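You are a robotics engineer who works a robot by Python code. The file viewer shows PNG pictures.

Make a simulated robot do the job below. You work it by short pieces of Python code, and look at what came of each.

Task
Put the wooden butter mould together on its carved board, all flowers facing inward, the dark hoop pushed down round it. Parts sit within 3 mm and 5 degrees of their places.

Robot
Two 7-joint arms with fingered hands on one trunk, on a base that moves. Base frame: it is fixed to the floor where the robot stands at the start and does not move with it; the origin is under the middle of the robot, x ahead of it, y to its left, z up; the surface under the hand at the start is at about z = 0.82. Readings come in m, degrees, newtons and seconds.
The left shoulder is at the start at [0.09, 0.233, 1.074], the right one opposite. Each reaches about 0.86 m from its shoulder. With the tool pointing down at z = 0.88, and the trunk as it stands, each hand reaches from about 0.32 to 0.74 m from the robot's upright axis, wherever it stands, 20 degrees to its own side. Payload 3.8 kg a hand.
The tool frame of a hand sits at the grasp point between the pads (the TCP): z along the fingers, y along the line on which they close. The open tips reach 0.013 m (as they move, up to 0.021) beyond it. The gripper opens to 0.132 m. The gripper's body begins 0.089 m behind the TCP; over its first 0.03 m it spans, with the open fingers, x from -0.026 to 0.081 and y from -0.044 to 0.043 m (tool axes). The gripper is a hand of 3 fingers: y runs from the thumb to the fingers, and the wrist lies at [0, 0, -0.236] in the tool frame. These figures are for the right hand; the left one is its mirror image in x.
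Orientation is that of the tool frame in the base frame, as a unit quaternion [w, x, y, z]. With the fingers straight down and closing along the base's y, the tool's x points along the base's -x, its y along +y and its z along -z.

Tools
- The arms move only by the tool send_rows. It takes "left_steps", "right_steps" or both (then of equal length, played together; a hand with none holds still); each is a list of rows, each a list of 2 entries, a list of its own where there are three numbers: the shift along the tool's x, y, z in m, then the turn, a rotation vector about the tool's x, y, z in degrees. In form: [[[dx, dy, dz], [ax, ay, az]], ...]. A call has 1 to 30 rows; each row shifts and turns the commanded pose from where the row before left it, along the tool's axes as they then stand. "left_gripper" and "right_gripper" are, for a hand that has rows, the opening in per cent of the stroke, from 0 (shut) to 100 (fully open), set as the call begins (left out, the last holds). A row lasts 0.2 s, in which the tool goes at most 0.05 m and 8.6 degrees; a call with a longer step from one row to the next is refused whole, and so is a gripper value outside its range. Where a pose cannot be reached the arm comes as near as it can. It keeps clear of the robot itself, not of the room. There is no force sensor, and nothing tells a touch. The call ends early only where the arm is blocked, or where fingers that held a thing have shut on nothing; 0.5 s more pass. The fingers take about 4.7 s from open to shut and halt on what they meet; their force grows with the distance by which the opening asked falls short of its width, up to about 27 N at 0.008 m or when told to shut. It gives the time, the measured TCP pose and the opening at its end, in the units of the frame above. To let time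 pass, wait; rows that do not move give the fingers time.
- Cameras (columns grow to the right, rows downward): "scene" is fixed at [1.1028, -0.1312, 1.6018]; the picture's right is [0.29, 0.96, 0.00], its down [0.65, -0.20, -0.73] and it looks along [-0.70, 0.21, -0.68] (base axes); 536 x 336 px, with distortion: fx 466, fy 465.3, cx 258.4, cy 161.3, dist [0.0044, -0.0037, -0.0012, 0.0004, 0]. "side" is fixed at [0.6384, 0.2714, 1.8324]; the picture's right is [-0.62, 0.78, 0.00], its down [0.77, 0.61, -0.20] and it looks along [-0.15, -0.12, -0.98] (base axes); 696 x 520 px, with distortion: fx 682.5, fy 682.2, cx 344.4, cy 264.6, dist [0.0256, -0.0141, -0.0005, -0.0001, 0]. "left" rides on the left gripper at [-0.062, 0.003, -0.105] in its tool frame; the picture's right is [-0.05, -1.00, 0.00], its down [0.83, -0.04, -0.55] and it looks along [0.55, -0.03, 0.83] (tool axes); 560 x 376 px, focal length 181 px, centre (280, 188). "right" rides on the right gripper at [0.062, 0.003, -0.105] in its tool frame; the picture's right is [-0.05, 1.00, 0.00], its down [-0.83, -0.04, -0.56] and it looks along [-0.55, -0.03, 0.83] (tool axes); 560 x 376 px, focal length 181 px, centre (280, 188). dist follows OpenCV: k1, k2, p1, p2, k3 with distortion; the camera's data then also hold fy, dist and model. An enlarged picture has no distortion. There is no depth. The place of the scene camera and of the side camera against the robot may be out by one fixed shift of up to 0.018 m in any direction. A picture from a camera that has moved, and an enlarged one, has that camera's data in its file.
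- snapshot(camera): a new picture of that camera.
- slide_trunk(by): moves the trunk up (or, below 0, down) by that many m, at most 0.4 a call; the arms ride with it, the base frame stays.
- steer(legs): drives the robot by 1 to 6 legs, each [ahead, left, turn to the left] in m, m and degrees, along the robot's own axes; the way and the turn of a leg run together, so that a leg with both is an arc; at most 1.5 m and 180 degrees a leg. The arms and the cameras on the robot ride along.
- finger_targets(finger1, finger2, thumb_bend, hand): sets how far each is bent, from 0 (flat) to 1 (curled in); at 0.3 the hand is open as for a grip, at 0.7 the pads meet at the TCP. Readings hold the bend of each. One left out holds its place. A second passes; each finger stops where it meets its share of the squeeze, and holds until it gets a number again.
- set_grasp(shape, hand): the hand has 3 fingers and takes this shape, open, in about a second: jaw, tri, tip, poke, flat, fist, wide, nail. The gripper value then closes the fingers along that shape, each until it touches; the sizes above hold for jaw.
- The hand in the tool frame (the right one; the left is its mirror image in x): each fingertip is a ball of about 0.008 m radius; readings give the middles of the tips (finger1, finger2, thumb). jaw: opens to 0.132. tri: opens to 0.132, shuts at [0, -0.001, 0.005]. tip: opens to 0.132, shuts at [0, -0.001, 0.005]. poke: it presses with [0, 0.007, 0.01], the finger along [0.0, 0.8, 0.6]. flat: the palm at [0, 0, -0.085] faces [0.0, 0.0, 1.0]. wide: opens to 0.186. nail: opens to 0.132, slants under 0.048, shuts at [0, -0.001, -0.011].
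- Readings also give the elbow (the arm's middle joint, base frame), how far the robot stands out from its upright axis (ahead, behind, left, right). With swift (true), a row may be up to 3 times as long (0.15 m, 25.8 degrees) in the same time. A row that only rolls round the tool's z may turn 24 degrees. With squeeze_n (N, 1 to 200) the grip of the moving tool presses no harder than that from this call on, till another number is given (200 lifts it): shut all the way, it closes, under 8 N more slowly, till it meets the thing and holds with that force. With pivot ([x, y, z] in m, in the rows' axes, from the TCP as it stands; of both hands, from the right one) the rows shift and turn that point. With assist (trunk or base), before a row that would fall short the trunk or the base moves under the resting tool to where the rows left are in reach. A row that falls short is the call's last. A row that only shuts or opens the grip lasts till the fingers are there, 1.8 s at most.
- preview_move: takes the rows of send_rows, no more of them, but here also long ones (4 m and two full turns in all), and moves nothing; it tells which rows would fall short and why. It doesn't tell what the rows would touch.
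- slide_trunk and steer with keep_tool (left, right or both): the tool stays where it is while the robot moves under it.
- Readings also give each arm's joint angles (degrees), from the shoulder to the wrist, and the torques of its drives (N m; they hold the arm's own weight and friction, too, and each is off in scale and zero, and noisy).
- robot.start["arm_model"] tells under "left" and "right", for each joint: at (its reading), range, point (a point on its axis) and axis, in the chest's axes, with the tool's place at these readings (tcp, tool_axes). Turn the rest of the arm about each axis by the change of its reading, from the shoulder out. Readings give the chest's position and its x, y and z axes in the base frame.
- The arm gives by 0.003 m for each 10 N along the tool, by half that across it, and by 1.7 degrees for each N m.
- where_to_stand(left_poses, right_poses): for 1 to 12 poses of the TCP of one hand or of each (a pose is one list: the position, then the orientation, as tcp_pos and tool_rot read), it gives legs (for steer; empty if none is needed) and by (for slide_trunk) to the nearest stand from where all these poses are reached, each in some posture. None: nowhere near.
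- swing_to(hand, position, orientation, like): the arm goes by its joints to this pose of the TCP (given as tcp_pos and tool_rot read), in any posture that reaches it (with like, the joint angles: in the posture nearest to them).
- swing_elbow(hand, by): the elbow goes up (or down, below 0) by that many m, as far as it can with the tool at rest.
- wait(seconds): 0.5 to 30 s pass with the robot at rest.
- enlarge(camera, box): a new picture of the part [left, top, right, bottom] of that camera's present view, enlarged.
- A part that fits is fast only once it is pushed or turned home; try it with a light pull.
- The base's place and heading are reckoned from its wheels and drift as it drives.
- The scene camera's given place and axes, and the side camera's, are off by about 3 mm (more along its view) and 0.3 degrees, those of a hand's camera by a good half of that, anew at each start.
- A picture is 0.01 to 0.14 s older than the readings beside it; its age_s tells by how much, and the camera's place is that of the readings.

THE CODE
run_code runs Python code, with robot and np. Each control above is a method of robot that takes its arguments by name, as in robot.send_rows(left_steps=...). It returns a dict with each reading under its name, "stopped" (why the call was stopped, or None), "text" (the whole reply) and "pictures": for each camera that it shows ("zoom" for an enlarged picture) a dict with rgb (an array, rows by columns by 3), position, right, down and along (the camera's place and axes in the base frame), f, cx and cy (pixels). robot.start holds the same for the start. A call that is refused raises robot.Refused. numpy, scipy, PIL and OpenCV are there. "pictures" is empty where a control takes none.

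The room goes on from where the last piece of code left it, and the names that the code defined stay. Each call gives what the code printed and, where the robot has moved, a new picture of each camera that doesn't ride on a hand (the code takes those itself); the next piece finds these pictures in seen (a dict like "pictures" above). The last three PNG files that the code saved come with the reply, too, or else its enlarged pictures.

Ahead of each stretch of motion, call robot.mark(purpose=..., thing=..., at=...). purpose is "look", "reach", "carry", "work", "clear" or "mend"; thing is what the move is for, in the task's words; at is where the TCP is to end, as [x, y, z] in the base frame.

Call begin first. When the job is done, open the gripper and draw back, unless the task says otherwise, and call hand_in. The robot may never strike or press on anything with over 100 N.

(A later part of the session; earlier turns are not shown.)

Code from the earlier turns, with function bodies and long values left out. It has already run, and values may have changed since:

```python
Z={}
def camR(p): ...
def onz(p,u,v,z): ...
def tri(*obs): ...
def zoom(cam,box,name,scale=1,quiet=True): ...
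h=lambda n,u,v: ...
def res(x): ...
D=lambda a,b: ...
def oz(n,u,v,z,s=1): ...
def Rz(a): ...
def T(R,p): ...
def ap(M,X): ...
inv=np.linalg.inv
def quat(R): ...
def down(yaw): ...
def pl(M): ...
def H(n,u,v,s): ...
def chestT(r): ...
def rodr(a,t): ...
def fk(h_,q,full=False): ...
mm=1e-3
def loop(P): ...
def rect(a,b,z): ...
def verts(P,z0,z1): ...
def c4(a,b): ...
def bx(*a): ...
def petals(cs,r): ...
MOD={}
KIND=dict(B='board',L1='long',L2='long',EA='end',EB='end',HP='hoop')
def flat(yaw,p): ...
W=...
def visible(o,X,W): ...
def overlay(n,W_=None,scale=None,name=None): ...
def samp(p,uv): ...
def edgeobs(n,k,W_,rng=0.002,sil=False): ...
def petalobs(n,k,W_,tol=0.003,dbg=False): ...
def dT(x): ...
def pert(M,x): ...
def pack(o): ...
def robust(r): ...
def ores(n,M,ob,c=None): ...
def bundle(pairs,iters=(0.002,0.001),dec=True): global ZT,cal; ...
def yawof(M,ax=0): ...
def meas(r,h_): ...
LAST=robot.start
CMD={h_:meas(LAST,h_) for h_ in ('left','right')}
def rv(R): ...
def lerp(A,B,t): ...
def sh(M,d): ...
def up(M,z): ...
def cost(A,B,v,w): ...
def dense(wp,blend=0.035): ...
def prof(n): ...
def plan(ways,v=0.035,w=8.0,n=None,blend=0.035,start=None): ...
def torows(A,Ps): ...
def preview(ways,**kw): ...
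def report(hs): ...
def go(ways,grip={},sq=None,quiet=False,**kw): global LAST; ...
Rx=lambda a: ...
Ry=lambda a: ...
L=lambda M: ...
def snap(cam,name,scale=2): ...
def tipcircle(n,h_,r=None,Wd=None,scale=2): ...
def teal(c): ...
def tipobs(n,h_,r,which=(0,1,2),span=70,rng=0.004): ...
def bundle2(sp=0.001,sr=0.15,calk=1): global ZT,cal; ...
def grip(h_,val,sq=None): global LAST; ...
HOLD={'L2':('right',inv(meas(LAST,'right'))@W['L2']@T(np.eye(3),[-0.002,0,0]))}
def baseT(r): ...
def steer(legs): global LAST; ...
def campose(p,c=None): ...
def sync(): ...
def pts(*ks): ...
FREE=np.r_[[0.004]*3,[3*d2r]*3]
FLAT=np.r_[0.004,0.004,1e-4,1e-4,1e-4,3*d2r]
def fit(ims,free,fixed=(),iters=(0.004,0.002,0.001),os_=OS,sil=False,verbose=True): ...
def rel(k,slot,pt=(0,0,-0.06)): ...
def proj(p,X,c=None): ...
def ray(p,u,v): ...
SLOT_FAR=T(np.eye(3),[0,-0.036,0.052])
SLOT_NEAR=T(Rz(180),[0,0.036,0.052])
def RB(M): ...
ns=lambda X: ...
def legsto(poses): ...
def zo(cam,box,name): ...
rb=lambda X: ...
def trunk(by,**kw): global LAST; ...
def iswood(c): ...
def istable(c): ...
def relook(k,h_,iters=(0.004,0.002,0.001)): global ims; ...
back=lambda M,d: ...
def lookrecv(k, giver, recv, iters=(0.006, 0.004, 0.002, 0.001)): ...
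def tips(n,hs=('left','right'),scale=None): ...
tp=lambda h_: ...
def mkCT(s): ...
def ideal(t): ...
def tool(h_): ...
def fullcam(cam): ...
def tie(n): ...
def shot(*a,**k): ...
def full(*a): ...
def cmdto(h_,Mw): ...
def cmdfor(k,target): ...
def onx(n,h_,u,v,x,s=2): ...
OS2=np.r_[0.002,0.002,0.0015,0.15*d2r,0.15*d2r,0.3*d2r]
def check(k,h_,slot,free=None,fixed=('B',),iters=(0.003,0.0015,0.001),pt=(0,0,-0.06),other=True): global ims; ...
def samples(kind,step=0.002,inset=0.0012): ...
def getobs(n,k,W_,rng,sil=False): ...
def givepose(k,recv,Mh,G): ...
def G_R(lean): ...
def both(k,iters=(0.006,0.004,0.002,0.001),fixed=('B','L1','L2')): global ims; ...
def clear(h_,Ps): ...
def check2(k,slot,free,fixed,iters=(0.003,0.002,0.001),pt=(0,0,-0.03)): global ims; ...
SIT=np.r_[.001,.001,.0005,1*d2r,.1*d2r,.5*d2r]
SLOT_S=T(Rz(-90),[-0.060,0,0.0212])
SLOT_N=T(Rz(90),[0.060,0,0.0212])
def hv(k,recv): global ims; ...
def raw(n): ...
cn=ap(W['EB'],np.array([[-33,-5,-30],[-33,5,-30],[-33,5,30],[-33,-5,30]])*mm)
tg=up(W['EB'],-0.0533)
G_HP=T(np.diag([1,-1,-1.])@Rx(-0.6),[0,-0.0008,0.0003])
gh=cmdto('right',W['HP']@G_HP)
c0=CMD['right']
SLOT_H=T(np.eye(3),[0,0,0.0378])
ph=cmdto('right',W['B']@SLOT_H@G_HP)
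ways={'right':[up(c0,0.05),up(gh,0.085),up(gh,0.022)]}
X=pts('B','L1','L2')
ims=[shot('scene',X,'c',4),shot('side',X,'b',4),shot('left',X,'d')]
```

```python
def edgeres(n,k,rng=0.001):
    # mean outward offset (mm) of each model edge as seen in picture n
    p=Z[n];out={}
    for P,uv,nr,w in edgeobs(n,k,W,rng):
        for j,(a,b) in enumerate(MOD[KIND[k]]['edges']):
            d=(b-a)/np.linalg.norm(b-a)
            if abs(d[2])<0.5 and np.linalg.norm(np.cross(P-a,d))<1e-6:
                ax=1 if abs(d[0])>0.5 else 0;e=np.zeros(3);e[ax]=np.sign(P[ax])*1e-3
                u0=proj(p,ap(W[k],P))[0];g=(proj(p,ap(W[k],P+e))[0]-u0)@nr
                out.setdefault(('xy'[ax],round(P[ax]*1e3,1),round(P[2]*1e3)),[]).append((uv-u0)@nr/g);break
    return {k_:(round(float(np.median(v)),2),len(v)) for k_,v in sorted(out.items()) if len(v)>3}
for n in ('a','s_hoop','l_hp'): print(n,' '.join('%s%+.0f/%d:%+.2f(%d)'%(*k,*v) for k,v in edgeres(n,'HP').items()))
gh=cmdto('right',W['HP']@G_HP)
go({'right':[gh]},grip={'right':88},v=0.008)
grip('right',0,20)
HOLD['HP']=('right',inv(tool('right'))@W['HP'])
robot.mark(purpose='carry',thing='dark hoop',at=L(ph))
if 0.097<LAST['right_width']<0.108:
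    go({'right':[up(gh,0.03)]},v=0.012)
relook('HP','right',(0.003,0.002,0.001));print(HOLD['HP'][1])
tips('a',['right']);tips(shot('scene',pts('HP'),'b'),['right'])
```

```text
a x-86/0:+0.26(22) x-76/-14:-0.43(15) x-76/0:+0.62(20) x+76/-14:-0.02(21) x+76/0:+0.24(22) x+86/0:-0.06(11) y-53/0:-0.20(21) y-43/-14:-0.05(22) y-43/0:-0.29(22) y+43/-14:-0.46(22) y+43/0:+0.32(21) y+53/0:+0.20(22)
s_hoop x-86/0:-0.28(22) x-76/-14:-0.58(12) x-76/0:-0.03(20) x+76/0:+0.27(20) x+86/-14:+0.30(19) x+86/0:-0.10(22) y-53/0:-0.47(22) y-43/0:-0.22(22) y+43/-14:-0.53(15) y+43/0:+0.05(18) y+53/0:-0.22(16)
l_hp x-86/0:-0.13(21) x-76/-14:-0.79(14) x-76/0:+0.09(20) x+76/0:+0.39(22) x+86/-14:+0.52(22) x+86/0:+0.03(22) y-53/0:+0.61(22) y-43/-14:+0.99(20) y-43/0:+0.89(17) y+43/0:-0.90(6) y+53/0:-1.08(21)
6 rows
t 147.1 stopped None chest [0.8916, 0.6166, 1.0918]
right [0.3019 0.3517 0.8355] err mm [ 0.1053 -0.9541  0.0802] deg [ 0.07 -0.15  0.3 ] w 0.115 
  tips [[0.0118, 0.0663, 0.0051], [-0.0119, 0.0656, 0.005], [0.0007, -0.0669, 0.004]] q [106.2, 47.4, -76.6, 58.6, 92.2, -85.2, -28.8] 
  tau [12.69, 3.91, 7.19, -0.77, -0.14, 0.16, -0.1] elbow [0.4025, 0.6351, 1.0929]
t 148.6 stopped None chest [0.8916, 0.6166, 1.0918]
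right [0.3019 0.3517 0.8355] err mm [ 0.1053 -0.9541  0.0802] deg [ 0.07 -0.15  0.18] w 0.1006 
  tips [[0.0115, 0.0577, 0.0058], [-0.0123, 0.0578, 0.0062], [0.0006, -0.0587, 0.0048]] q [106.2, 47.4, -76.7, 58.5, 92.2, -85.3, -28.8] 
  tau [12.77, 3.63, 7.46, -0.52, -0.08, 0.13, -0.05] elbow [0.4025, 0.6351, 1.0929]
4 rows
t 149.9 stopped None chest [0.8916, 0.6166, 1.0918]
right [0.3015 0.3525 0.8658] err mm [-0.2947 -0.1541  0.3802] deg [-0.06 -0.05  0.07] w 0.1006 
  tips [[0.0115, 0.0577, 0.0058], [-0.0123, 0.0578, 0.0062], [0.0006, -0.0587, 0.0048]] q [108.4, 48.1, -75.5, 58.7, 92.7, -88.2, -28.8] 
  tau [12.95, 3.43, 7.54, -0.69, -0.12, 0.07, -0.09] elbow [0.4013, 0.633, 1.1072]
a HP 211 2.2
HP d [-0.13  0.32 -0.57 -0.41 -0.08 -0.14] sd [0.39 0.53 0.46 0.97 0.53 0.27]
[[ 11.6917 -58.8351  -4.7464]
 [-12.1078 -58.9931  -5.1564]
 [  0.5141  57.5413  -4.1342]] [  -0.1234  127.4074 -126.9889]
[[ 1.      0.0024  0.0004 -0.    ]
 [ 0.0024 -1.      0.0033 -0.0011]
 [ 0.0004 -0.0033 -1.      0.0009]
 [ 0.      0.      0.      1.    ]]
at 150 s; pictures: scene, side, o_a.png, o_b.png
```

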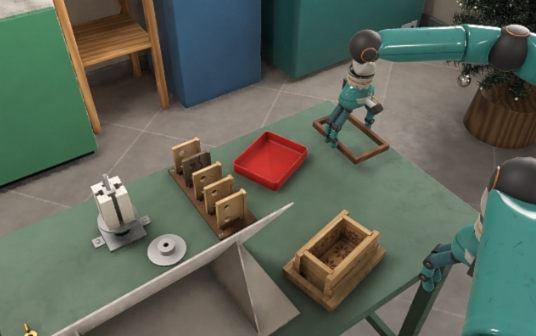

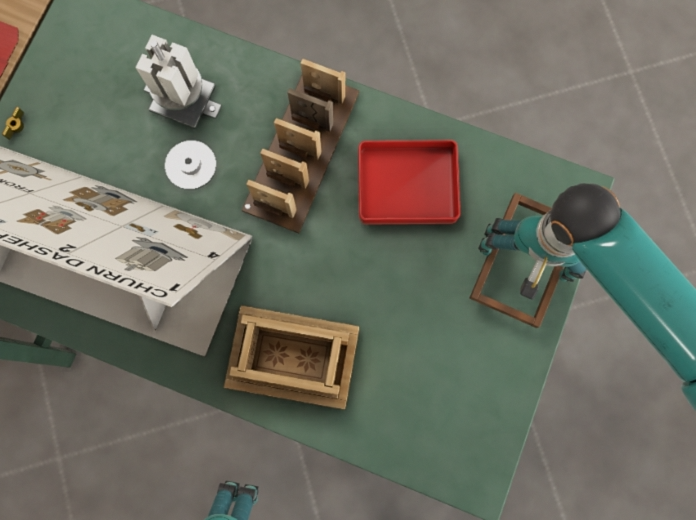

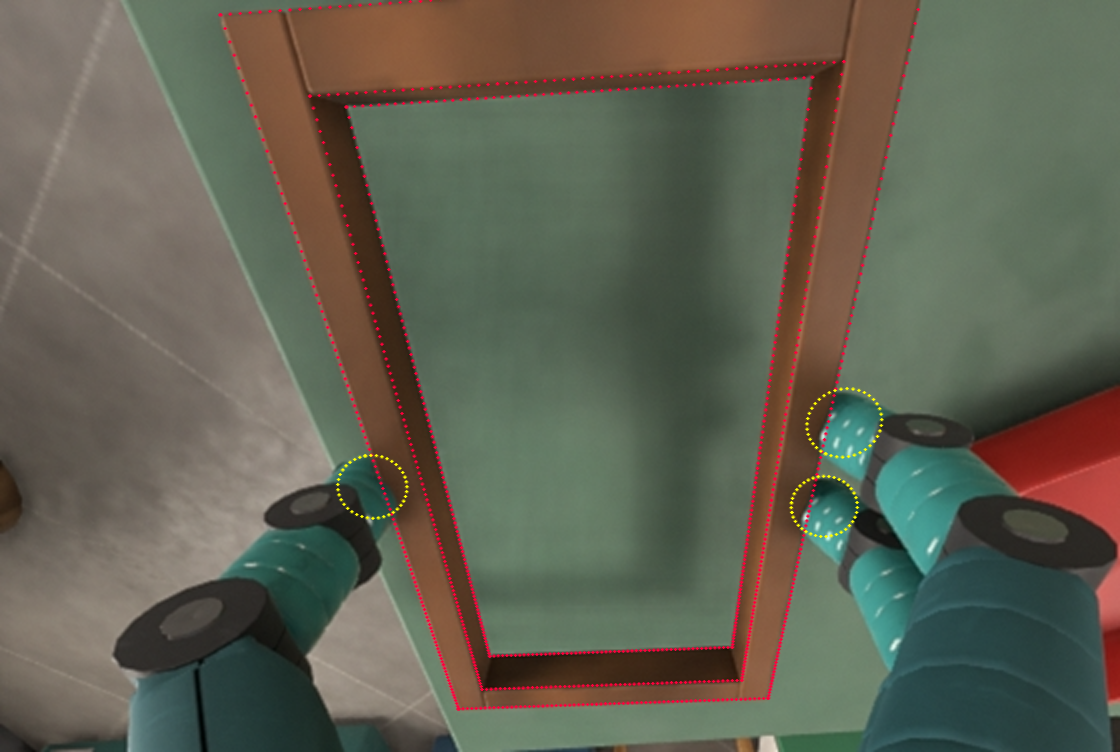

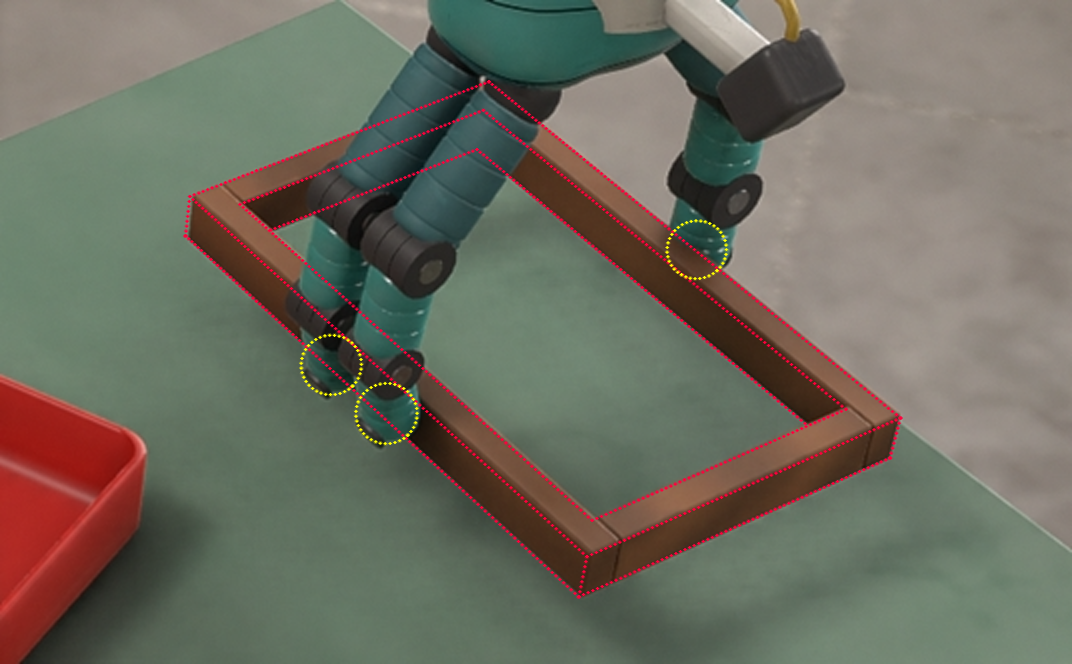

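```python
MOD['hoop']=dict(edges=rect(85.8,52.8,0)+rect(76,43,0)+rect(85.8,52.8,-14)+rect(75.8,42.8,-14)+verts(c4(85.8,52.8),-14,0),
  boxes=[bx(-85.8,85.8,42.8,52.8,-14,0),bx(-85.8,85.8,-52.8,-42.8,-14,0),bx(-85.8,-75.8,-42.8,42.8,-14,0),bx(75.8,85.8,-42.8,42.8,-14,0)])
fit(['a','b',shot('side',pts('HP'),'c')],{'HP':FREE},os_=OS2,iters=(0.002,0.001));print(HOLD['HP'][1])
SLOT_H=T(np.eye(3),[0.00035,0.0002,0.0378])
tg=W['B']@SLOT_H
c=cmdfor('HP',up(tg,0.034));c0=CMD['right']
m0=lerp(c0,c,0.2);m0[2,3]=0.935;m1=lerp(c0,c,0.97);m1[:3,3]=c[:3,3]+[0,0,0.03]
go({'right':[m0,m1,c]},v=0.028,w=7.5,blend=0.04);sync()
def check3(free,fixed,iters=(0.002,0.0012,0.0008)):
    global ims
    X=pts('B','HP','L1','L2');P=samples('hoop',0.01,0)[0]
    ims=[shot('scene',X,'a',4),shot('side',X,'b',4),shot('left',X,'c'),shot('right',ap(W['HP'],P[P[:,0]>0.02]),'d'),shot('right',ap(W['HP'],P[P[:,0]<0.02]),'e')]
    fit(ims,free,fixed,iters=iters,os_=OS2*2);rel('HP',SLOT_H,(0,0,-.014));rel('L1',SLOT_FAR);rel('L2',SLOT_NEAR)
check3({'HP':FREE},['B','L1','L2','EA','EB'],(0.003,0.002,0.0012,0.0008));print(HOLD['HP'][1])
overlay('a');overlay('b');overlay('d')
```

```text
a HP 228 1.6; b HP 206 3.8; c HP 225 4.5
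HP d [ 0.54 -0.09  0.67  0.09 -0.11 -0.08] sd [0.33 0.23 0.52 0.44 0.28 0.17]
right d [ 0.42 -0.1   0.24  0.   -0.   -0.05] sd [0.45 0.38 0.64 0.15 0.15 0.22]
[[ 1.      0.0029 -0.0018  0.0001]
 [ 0.0029 -1.      0.0043 -0.0011]
 [-0.0018 -0.0043 -1.      0.0004]
 [ 0.      0.      0.      1.    ]]
18 rows
t 153.9 stopped None chest [0.8919, 0.616, 1.0938]
right [0.6255 0.1778 0.9107] err mm [-0.8378 -0.7529  0.7832] deg [ 0.01  0.07 -0.02] w 0.1006 
  tips [[0.0115, 0.0577, 0.0058], [-0.0123, 0.0578, 0.0062], [0.0006, -0.0587, 0.0048]] q [122.8, 8.7, -73.7, 48.8, 93.4, -93.0, -101.4] 
  tau [12.0, 4.05, 6.53, -0.47, -0.16, 0.07, -0.09] elbow [0.565, 0.471, 1.1317]
a HP 187 3.0; a B 160 6.7; a L1 80 1.7; a L2 131 5.3; a EA 72 1.2; a EB 30 2.2; b HP 99 2.3; b B 76 5.4; b L1 79 1.1; b EA 38 0.7; c HP 58 2.5; c B 76 4.9; c L1 86 1.8; c L2 21 2.5; c EA 30 1.7; c EB 14 0.1; d HP 101 1.2; d B 54 6.9; d L1 110 2.2; d L2 80 2.9; d EB 59 0.7; e HP 89 2.5; e B 30 7.7; e L1 88 3.9; e L2 40 2.7; e EA 70 14.9
HP d [ 2.94  1.02 -1.79  0.13  0.41  0.5 ] sd [0.19 0.18 0.28 0.28 0.36 0.12]
left d [ 0.3   0.77 -1.25 -0.06  0.17  0.11] sd [0.73 1.07 0.94 0.21 0.21 0.21]
right d [ 3.15  0.97 -1.84  0.14  0.62  0.45] sd [0.15 0.15 0.19 0.14 0.14 0.07]
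HP vs place (board axes): origin [-0.51 -3.06 32.21] foot [-0.44 -2.99 32.21] rot [ 0.3  -0.31  0.5 ]
L1 vs place (board axes): origin [ 0.04 -0.1   0.15] foot [-0.13 -0.03  0.15] rot [ 0.07  0.17 -0.02]
L2 vs place (board axes): origin [ 0.72  0.49 -0.41] foot [ 0.52  0.55 -0.41] rot [0.06 0.19 0.04]
[[ 1.      0.0021  0.0001  0.0002]
 [ 0.0021 -1.      0.0011 -0.0013]
 [ 0.0001 -0.0011 -1.      0.0004]
 [ 0.      0.      0.      1.    ]]
at 154 s; pictures: scene, side, o_a.png, o_b.png, o_d.png
```

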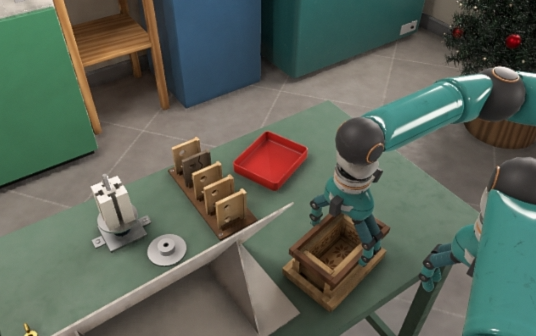

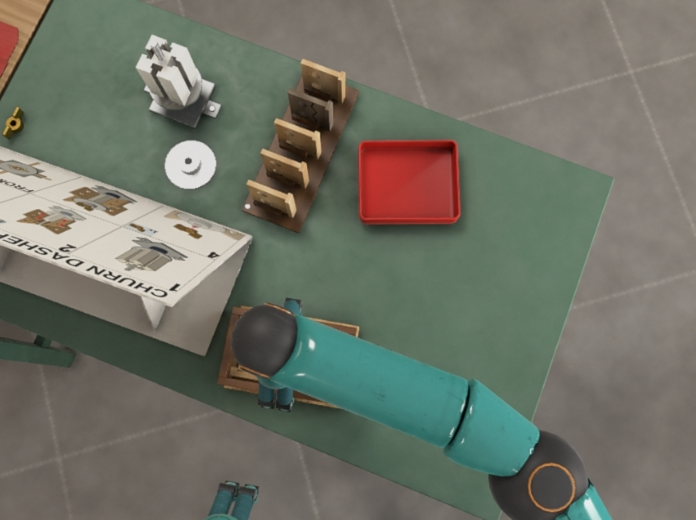

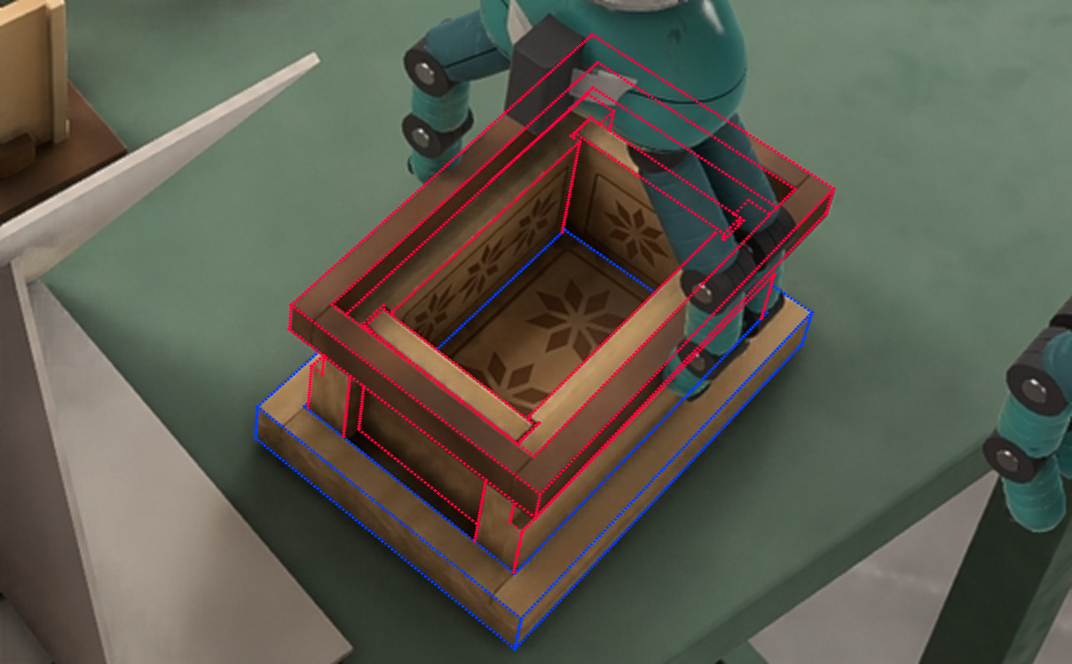

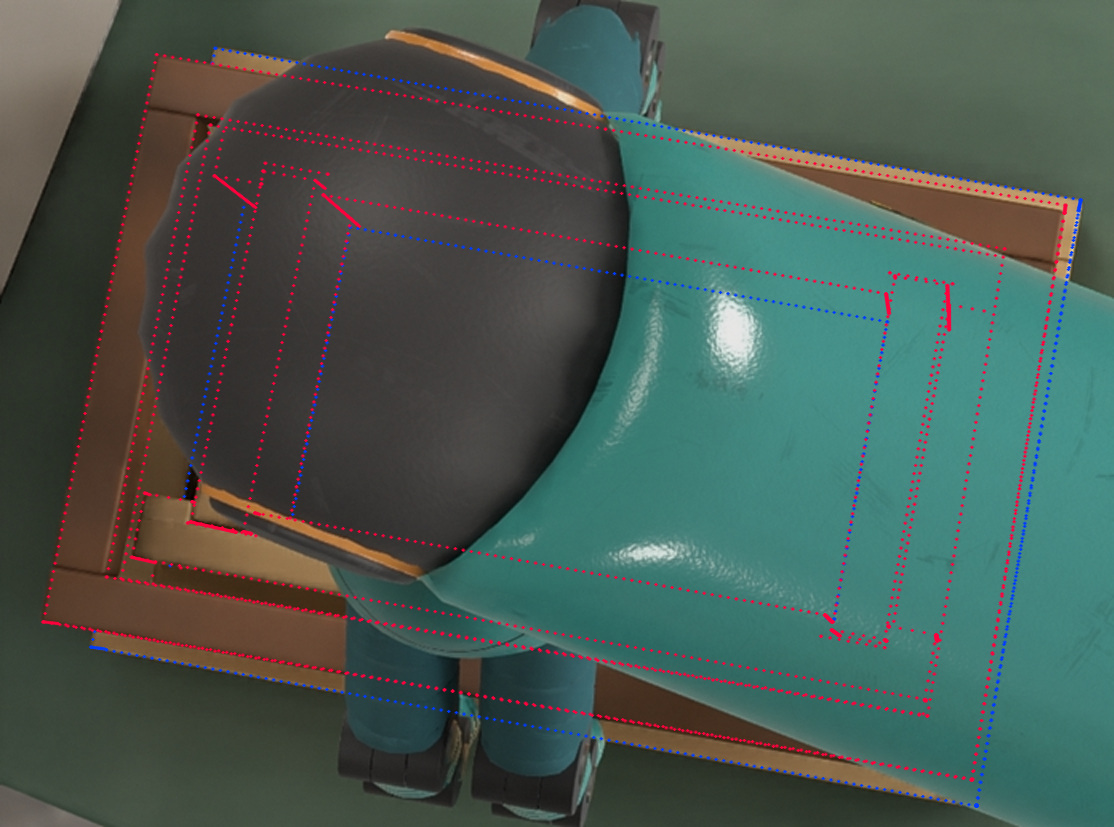

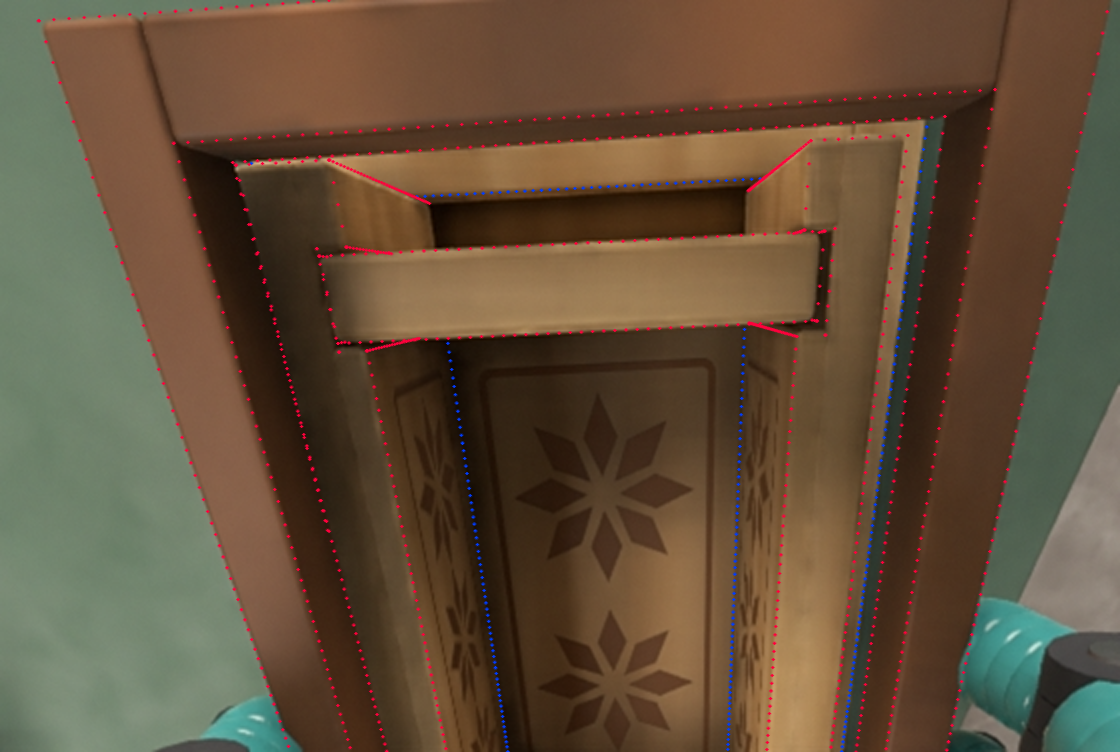

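```python
go({'right':[cmdfor('HP',up(tg,0.0298))]},v=0.002);sync()
check3({'HP':FREE},['B','L1','L2','EB']);print(HOLD['HP'][1])
fit(ims,{'HP':FREE,'L1':SIT,'L2':SIT},['B'],iters=(0.0008,0.0008),os_=OS2);rel('HP',SLOT_H,(0,0,-.014))
def gaps():
    for k in ('L1','L2'): print(k,(ap(inv(W['HP'])@W[k],np.array([[75,-6,0],[-75,-6,0]])*mm)*1e3).round(2).tolist())
gaps()
overlay('a');overlay('e');overlay('d')
```

```text
2 rows
t 154.6 stopped None chest [0.8917, 0.6161, 1.0938]
right [0.6237 0.1762 0.9067] err mm [ 0.2887 -1.322  -0.807 ] deg [ 0.04 -0.13  0.07] w 0.1006 
  tips [[0.0115, 0.0577, 0.0058], [-0.0123, 0.0578, 0.0062], [0.0006, -0.0587, 0.0048]] q [122.2, 9.0, -73.6, 48.7, 93.3, -92.7, -101.3] 
  tau [12.95, 3.71, 6.57, -0.09, -0.11, 0.05, -0.06] elbow [0.5603, 0.4679, 1.1273]
a HP 195 2.4; a B 176 4.6; a L1 83 2.3; a L2 162 7.7; a EB 33 1.7; b HP 165 4.1; b B 96 5.8; b L1 50 0.9; c HP 67 2.1; c B 74 4.3; c L1 86 1.5; c L2 56 1.7; c EB 19 0.9; d HP 92 1.7; d B 42 9.2; d L1 86 1.8; d L2 94 2.6; d EB 53 0.7; e HP 81 2.1; e B 28 3.5; e L1 95 0.9; e L2 60 2.6
HP d [-0.59  1.04 -1.06 -0.18 -0.14 -0.51] sd [0.17 0.18 0.33 0.29 0.37 0.11]
left d [-0.25  0.01 -0.16 -0.08  0.04 -0.06] sd [0.72 0.98 0.99 0.21 0.19 0.18]
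right d [-0.53  0.87 -1.19  0.05 -0.14 -0.39] sd [0.17 0.15 0.28 0.16 0.16 0.1 ]
HP vs place (board axes): origin [ 1.19  0.02 28.74] foot [ 1.14  0.01 28.74] rot [-0.03  0.23 -0.51]
L1 vs place (board axes): origin [ 0.04 -0.1   0.15] foot [-0.13 -0.03  0.15] rot [ 0.07  0.17 -0.02]
L2 vs place (board axes): origin [ 0.72  0.49 -0.41] foot [ 0.52  0.55 -0.41] rot [0.06 0.19 0.04]
[[ 1.      0.0042  0.0037  0.0004]
 [ 0.0042 -1.      0.003  -0.0013]
 [ 0.0037 -0.003  -1.      0.0003]
 [ 0.      0.      0.      1.    ]]
a HP 195 2.4; a L1 81 2.1; a L2 164 7.8; a B 176 4.6; b HP 163 4.1; b L1 52 1.1; b B 96 5.8; c HP 66 2.1; c L1 84 1.6; c L2 56 1.5; c B 73 3.8; d HP 92 1.7; d L1 85 1.6; d L2 93 2.2; d B 42 9.2; e HP 82 2.2; e L1 94 0.9; e L2 61 1.8; e B 28 3.5
HP d [ 0.02  0.   -0.07 -0.02 -0.01 -0.01] sd [0.17 0.18 0.33 0.27 0.35 0.11]
L1 d [ 0.07 -0.02 -0.07 -0.   -0.   -0.07] sd [0.21 0.24 0.37 0.44 0.1  0.2 ]
L2 d [ 0.11  0.03 -0.02 -0.22 -0.    0.17] sd [0.17 0.17 0.23 0.29 0.1  0.2 ]
left d [ 0.02  0.01 -0.1  -0.02 -0.    0.01] sd [0.59 0.77 0.66 0.13 0.13 0.17]
right d [ 0.02 -0.01 -0.05 -0.01 -0.   -0.03] sd [0.15 0.16 0.27 0.13 0.12 0.11]
HP vs place (board axes): origin [ 1.19  0.   28.67] foot [ 1.12 -0.01 28.67] rot [-0.03  0.25 -0.52]
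L1 [[73.89, -41.8, -14.53], [-76.11, -42.91, -14.74]]
L2 [[-76.17, 41.23, -14.89], [73.81, 43.13, -15.24]]
at 155 s; pictures: scene, side, o_a.png, o_e.png, o_d.png
```

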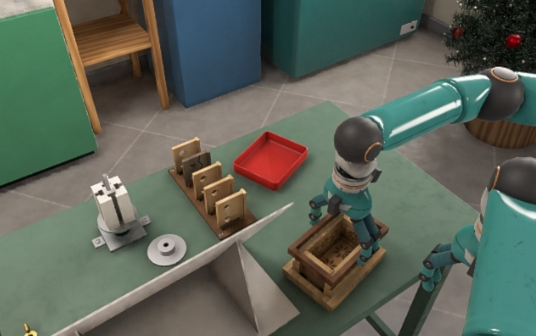

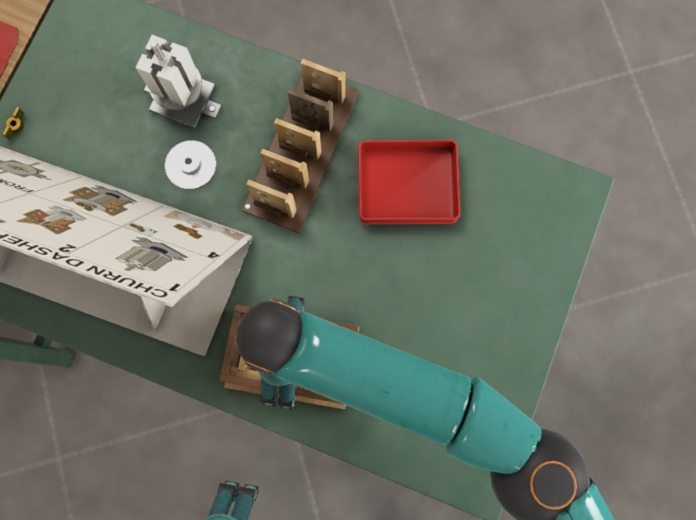

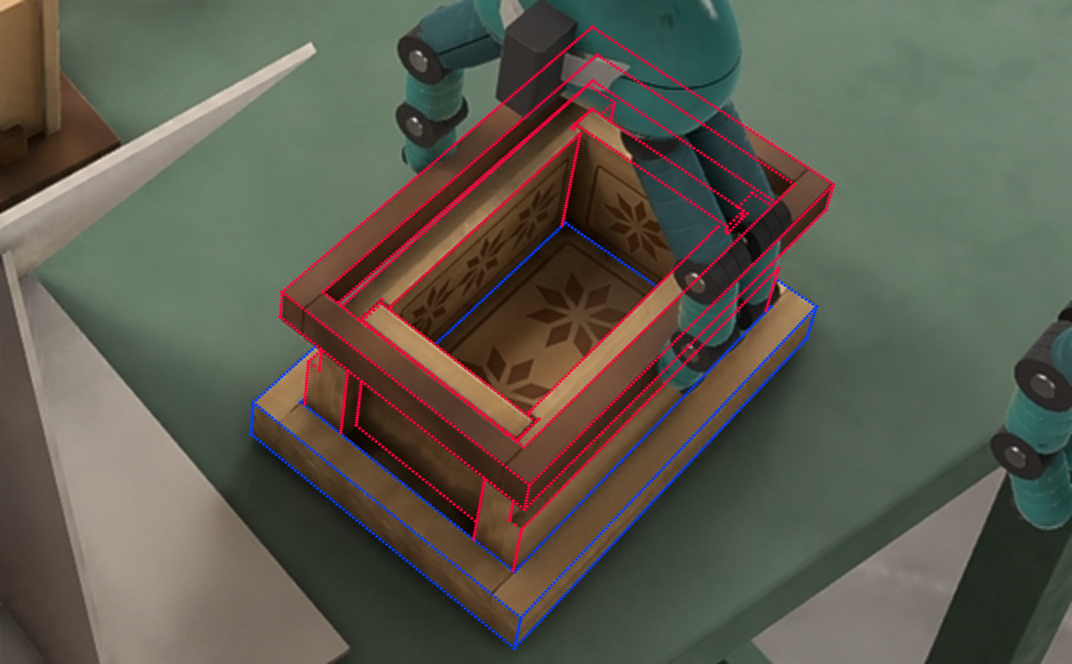

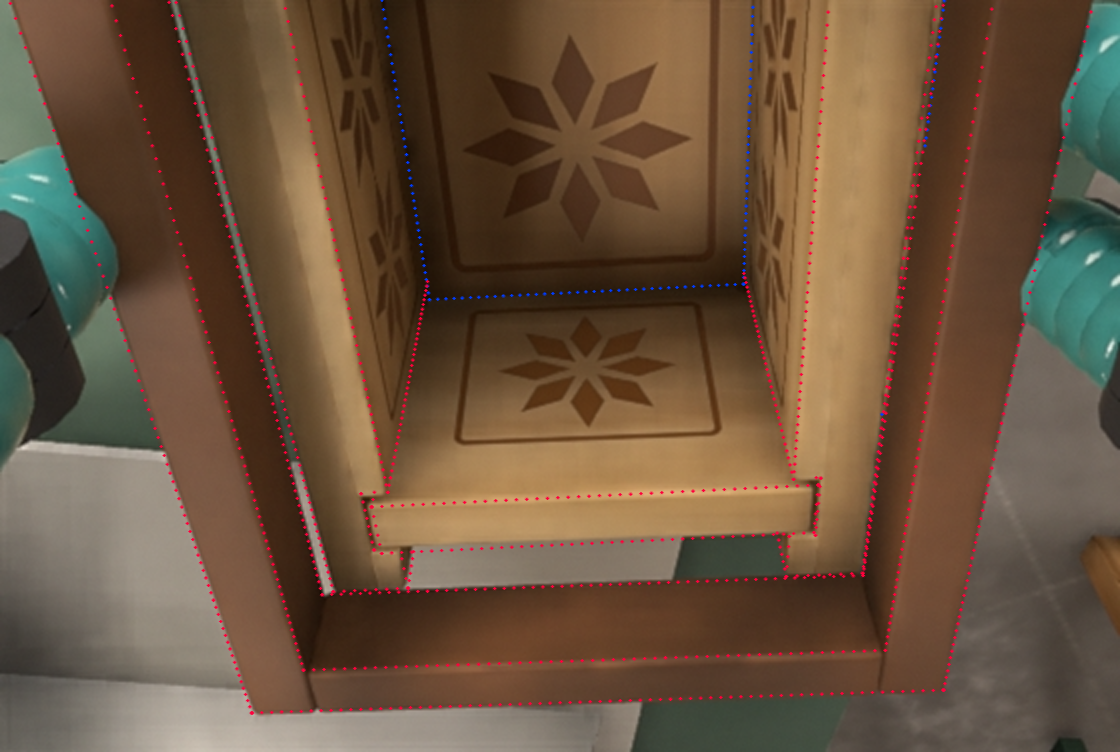

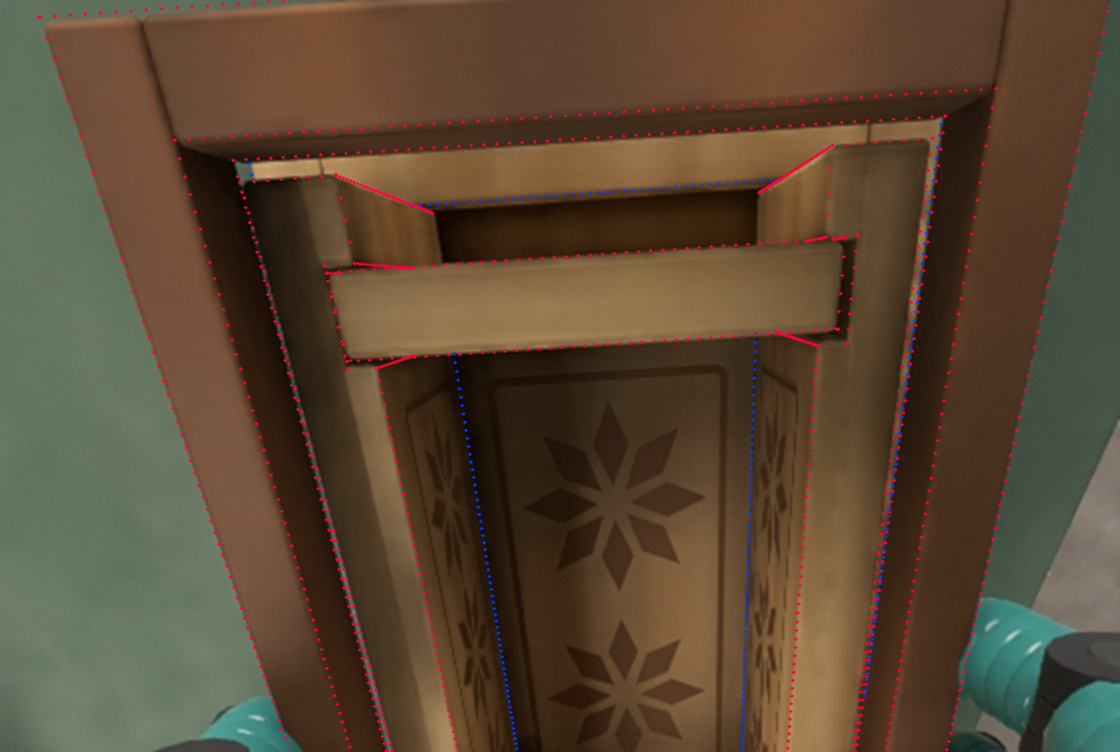

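```python
import inspect
check3({'HP':FREE},['B','L1','L2','EB']); gaps()
overlay('d');overlay('e');overlay('b')
```

```text
a HP 193 2.6; a B 175 4.1; a L1 81 2.0; a L2 153 5.0; a EB 33 1.7; b HP 165 4.1; b B 95 6.5; b L1 51 1.1; c HP 60 2.1; c B 69 3.8; c L1 85 1.3; c L2 47 1.0; c EB 15 0.4; d HP 102 1.5; d B 49 6.2; d L1 88 1.6; d L2 104 2.5; d EB 60 1.0; e HP 85 2.0; e B 24 4.0; e L1 92 1.8; e L2 62 2.0
HP d [-0.06  0.01 -0.    0.02 -0.04 -0.06] sd [0.17 0.18 0.34 0.29 0.37 0.11]
left d [-0.28  0.19  0.21 -0.08 -0.13  0.01] sd [0.85 1.13 1.02 0.22 0.24 0.25]
right d [-0.    0.05  0.05 -0.01 -0.01 -0.02] sd [0.17 0.15 0.28 0.15 0.16 0.1 ]
HP vs place (board axes): origin [ 1.22  0.05 28.67] foot [ 1.16  0.03 28.67] rot [-0.08  0.25 -0.58]
L1 vs place (board axes): origin [-0.01 -0.15  0.08] foot [-0.19 -0.08  0.08] rot [ 0.07  0.17 -0.09]
L2 vs place (board axes): origin [ 0.69  0.38 -0.43] foot [ 0.29  0.55 -0.43] rot [0.16 0.38 0.21]
L1 [[73.9, -41.76, -14.56], [-76.1, -43.04, -14.77]]
L2 [[-76.26, 41.1, -14.86], [73.73, 43.17, -15.21]]
at 155 s; pictures: o_d.png, o_e.png, o_b.png
```

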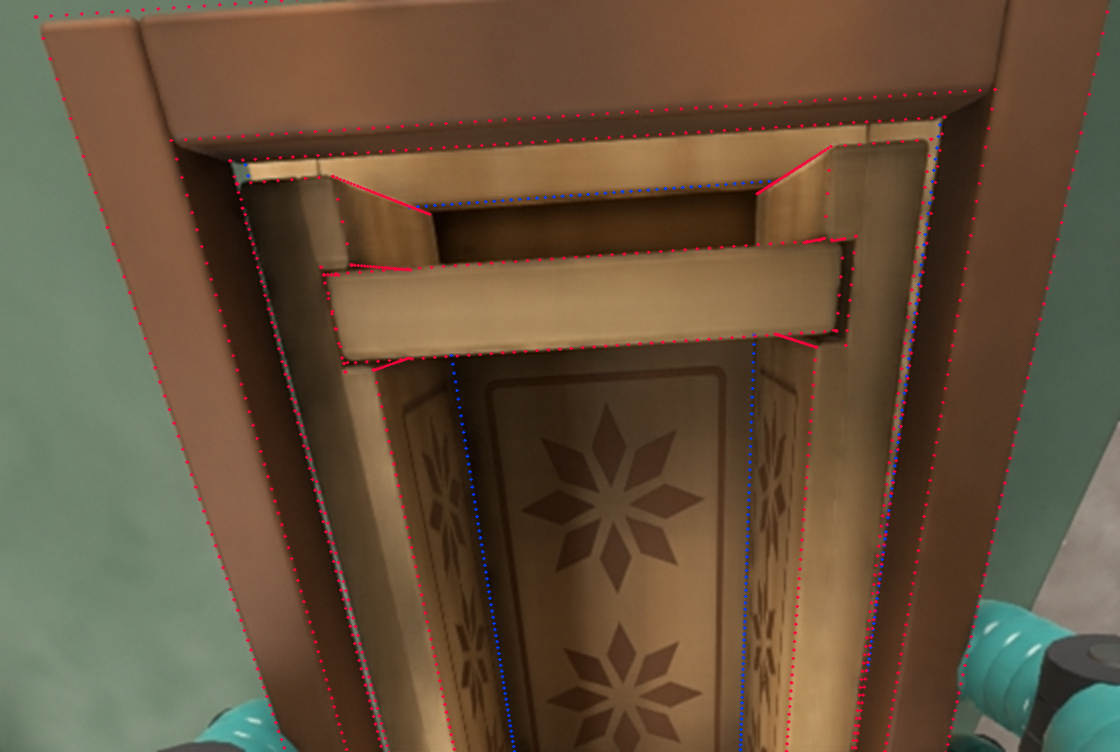

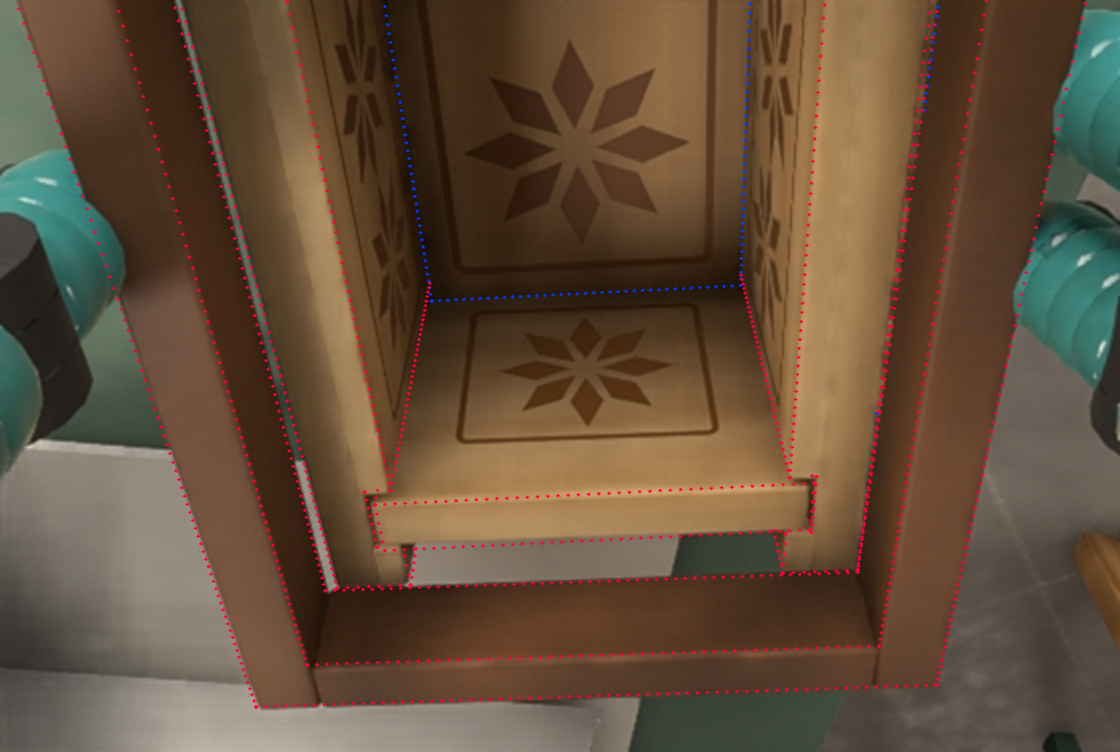

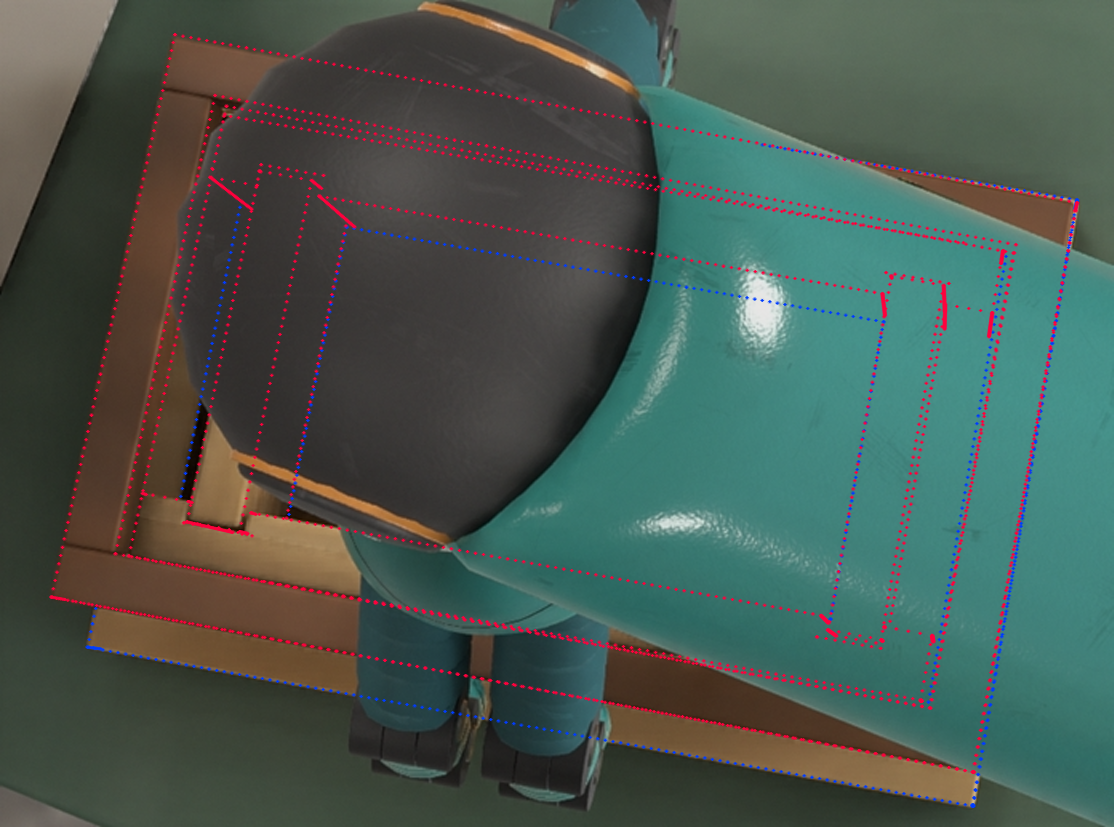

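```python
tg=W['B']@SLOT_H
robot.mark(purpose="carry",thing="dark hoop",at=L(cmdfor('HP',up(tg,0.026))))
go({'right':[cmdfor('HP',up(tg,0.0289)),cmdfor('HP',up(tg,0.0262))]},v=0.0012,w=0.4,blend=0.0003)
sync()
check3({'HP':FREE},['B','L1','L2','EB']); gaps()
overlay('d');overlay('e');overlay('a')
```

```text
6 rows
t 156.1 stopped None chest [0.8918, 0.6161, 1.0938]
right [0.6244 0.1769 0.9051] err mm [0.3501 0.4098 0.0665] deg [-0.2  -0.42 -0.  ] w 0.1006 
  tips [[0.0115, 0.0577, 0.0058], [-0.0123, 0.0578, 0.0062], [0.0006, -0.0587, 0.0048]] q [122.1, 8.8, -73.6, 48.4, 93.1, -92.6, -101.9] 
  tau [12.74, 3.56, 6.66, -0.67, -0.22, 0.11, -0.09] elbow [0.5609, 0.4704, 1.1277]
a HP 175 1.7; a B 180 6.0; a L1 81 4.4; a L2 147 3.9; a EB 24 1.8; b HP 138 1.5; b B 99 5.9; b L1 87 2.8; c HP 61 1.6; c B 73 3.5; c L1 95 1.2; c L2 45 0.8; c EB 16 0.4; d HP 95 1.2; d B 41 6.2; d L1 103 1.1; d L2 95 2.6; d EB 66 1.2; e HP 96 2.1; e B 22 3.1; e L1 89 0.6; e L2 75 1.7
HP d [ 0.14  0.19  0.72  0.06 -0.1   0.07] sd [0.19 0.19 0.33 0.28 0.38 0.12]
left d [-0.17  0.16  0.11 -0.01 -0.07  0.07] sd [0.86 1.12 0.99 0.22 0.24 0.25]
right d [ 0.07  0.29  0.81 -0.11 -0.16 -0.02] sd [0.16 0.16 0.27 0.16 0.16 0.09]
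HP vs place (board axes): origin [ 0.1  -0.21 26.92] foot [ 0.1  -0.24 26.92] rot [-0.12  0.    0.07]
L1 vs place (board axes): origin [-0.01 -0.15  0.08] foot [-0.19 -0.08  0.08] rot [ 0.07  0.17 -0.09]
L2 vs place (board axes): origin [ 0.69  0.38 -0.43] foot [ 0.29  0.55 -0.43] rot [0.16 0.38 0.21]
L1 [[74.48, -42.32, -13.16], [-75.52, -41.9, -12.72]]
L2 [[-74.72, 42.24, -12.74], [75.27, 42.61, -13.74]]
at 156 s; pictures: scene, side, o_d.png, o_e.png, o_a.png
```

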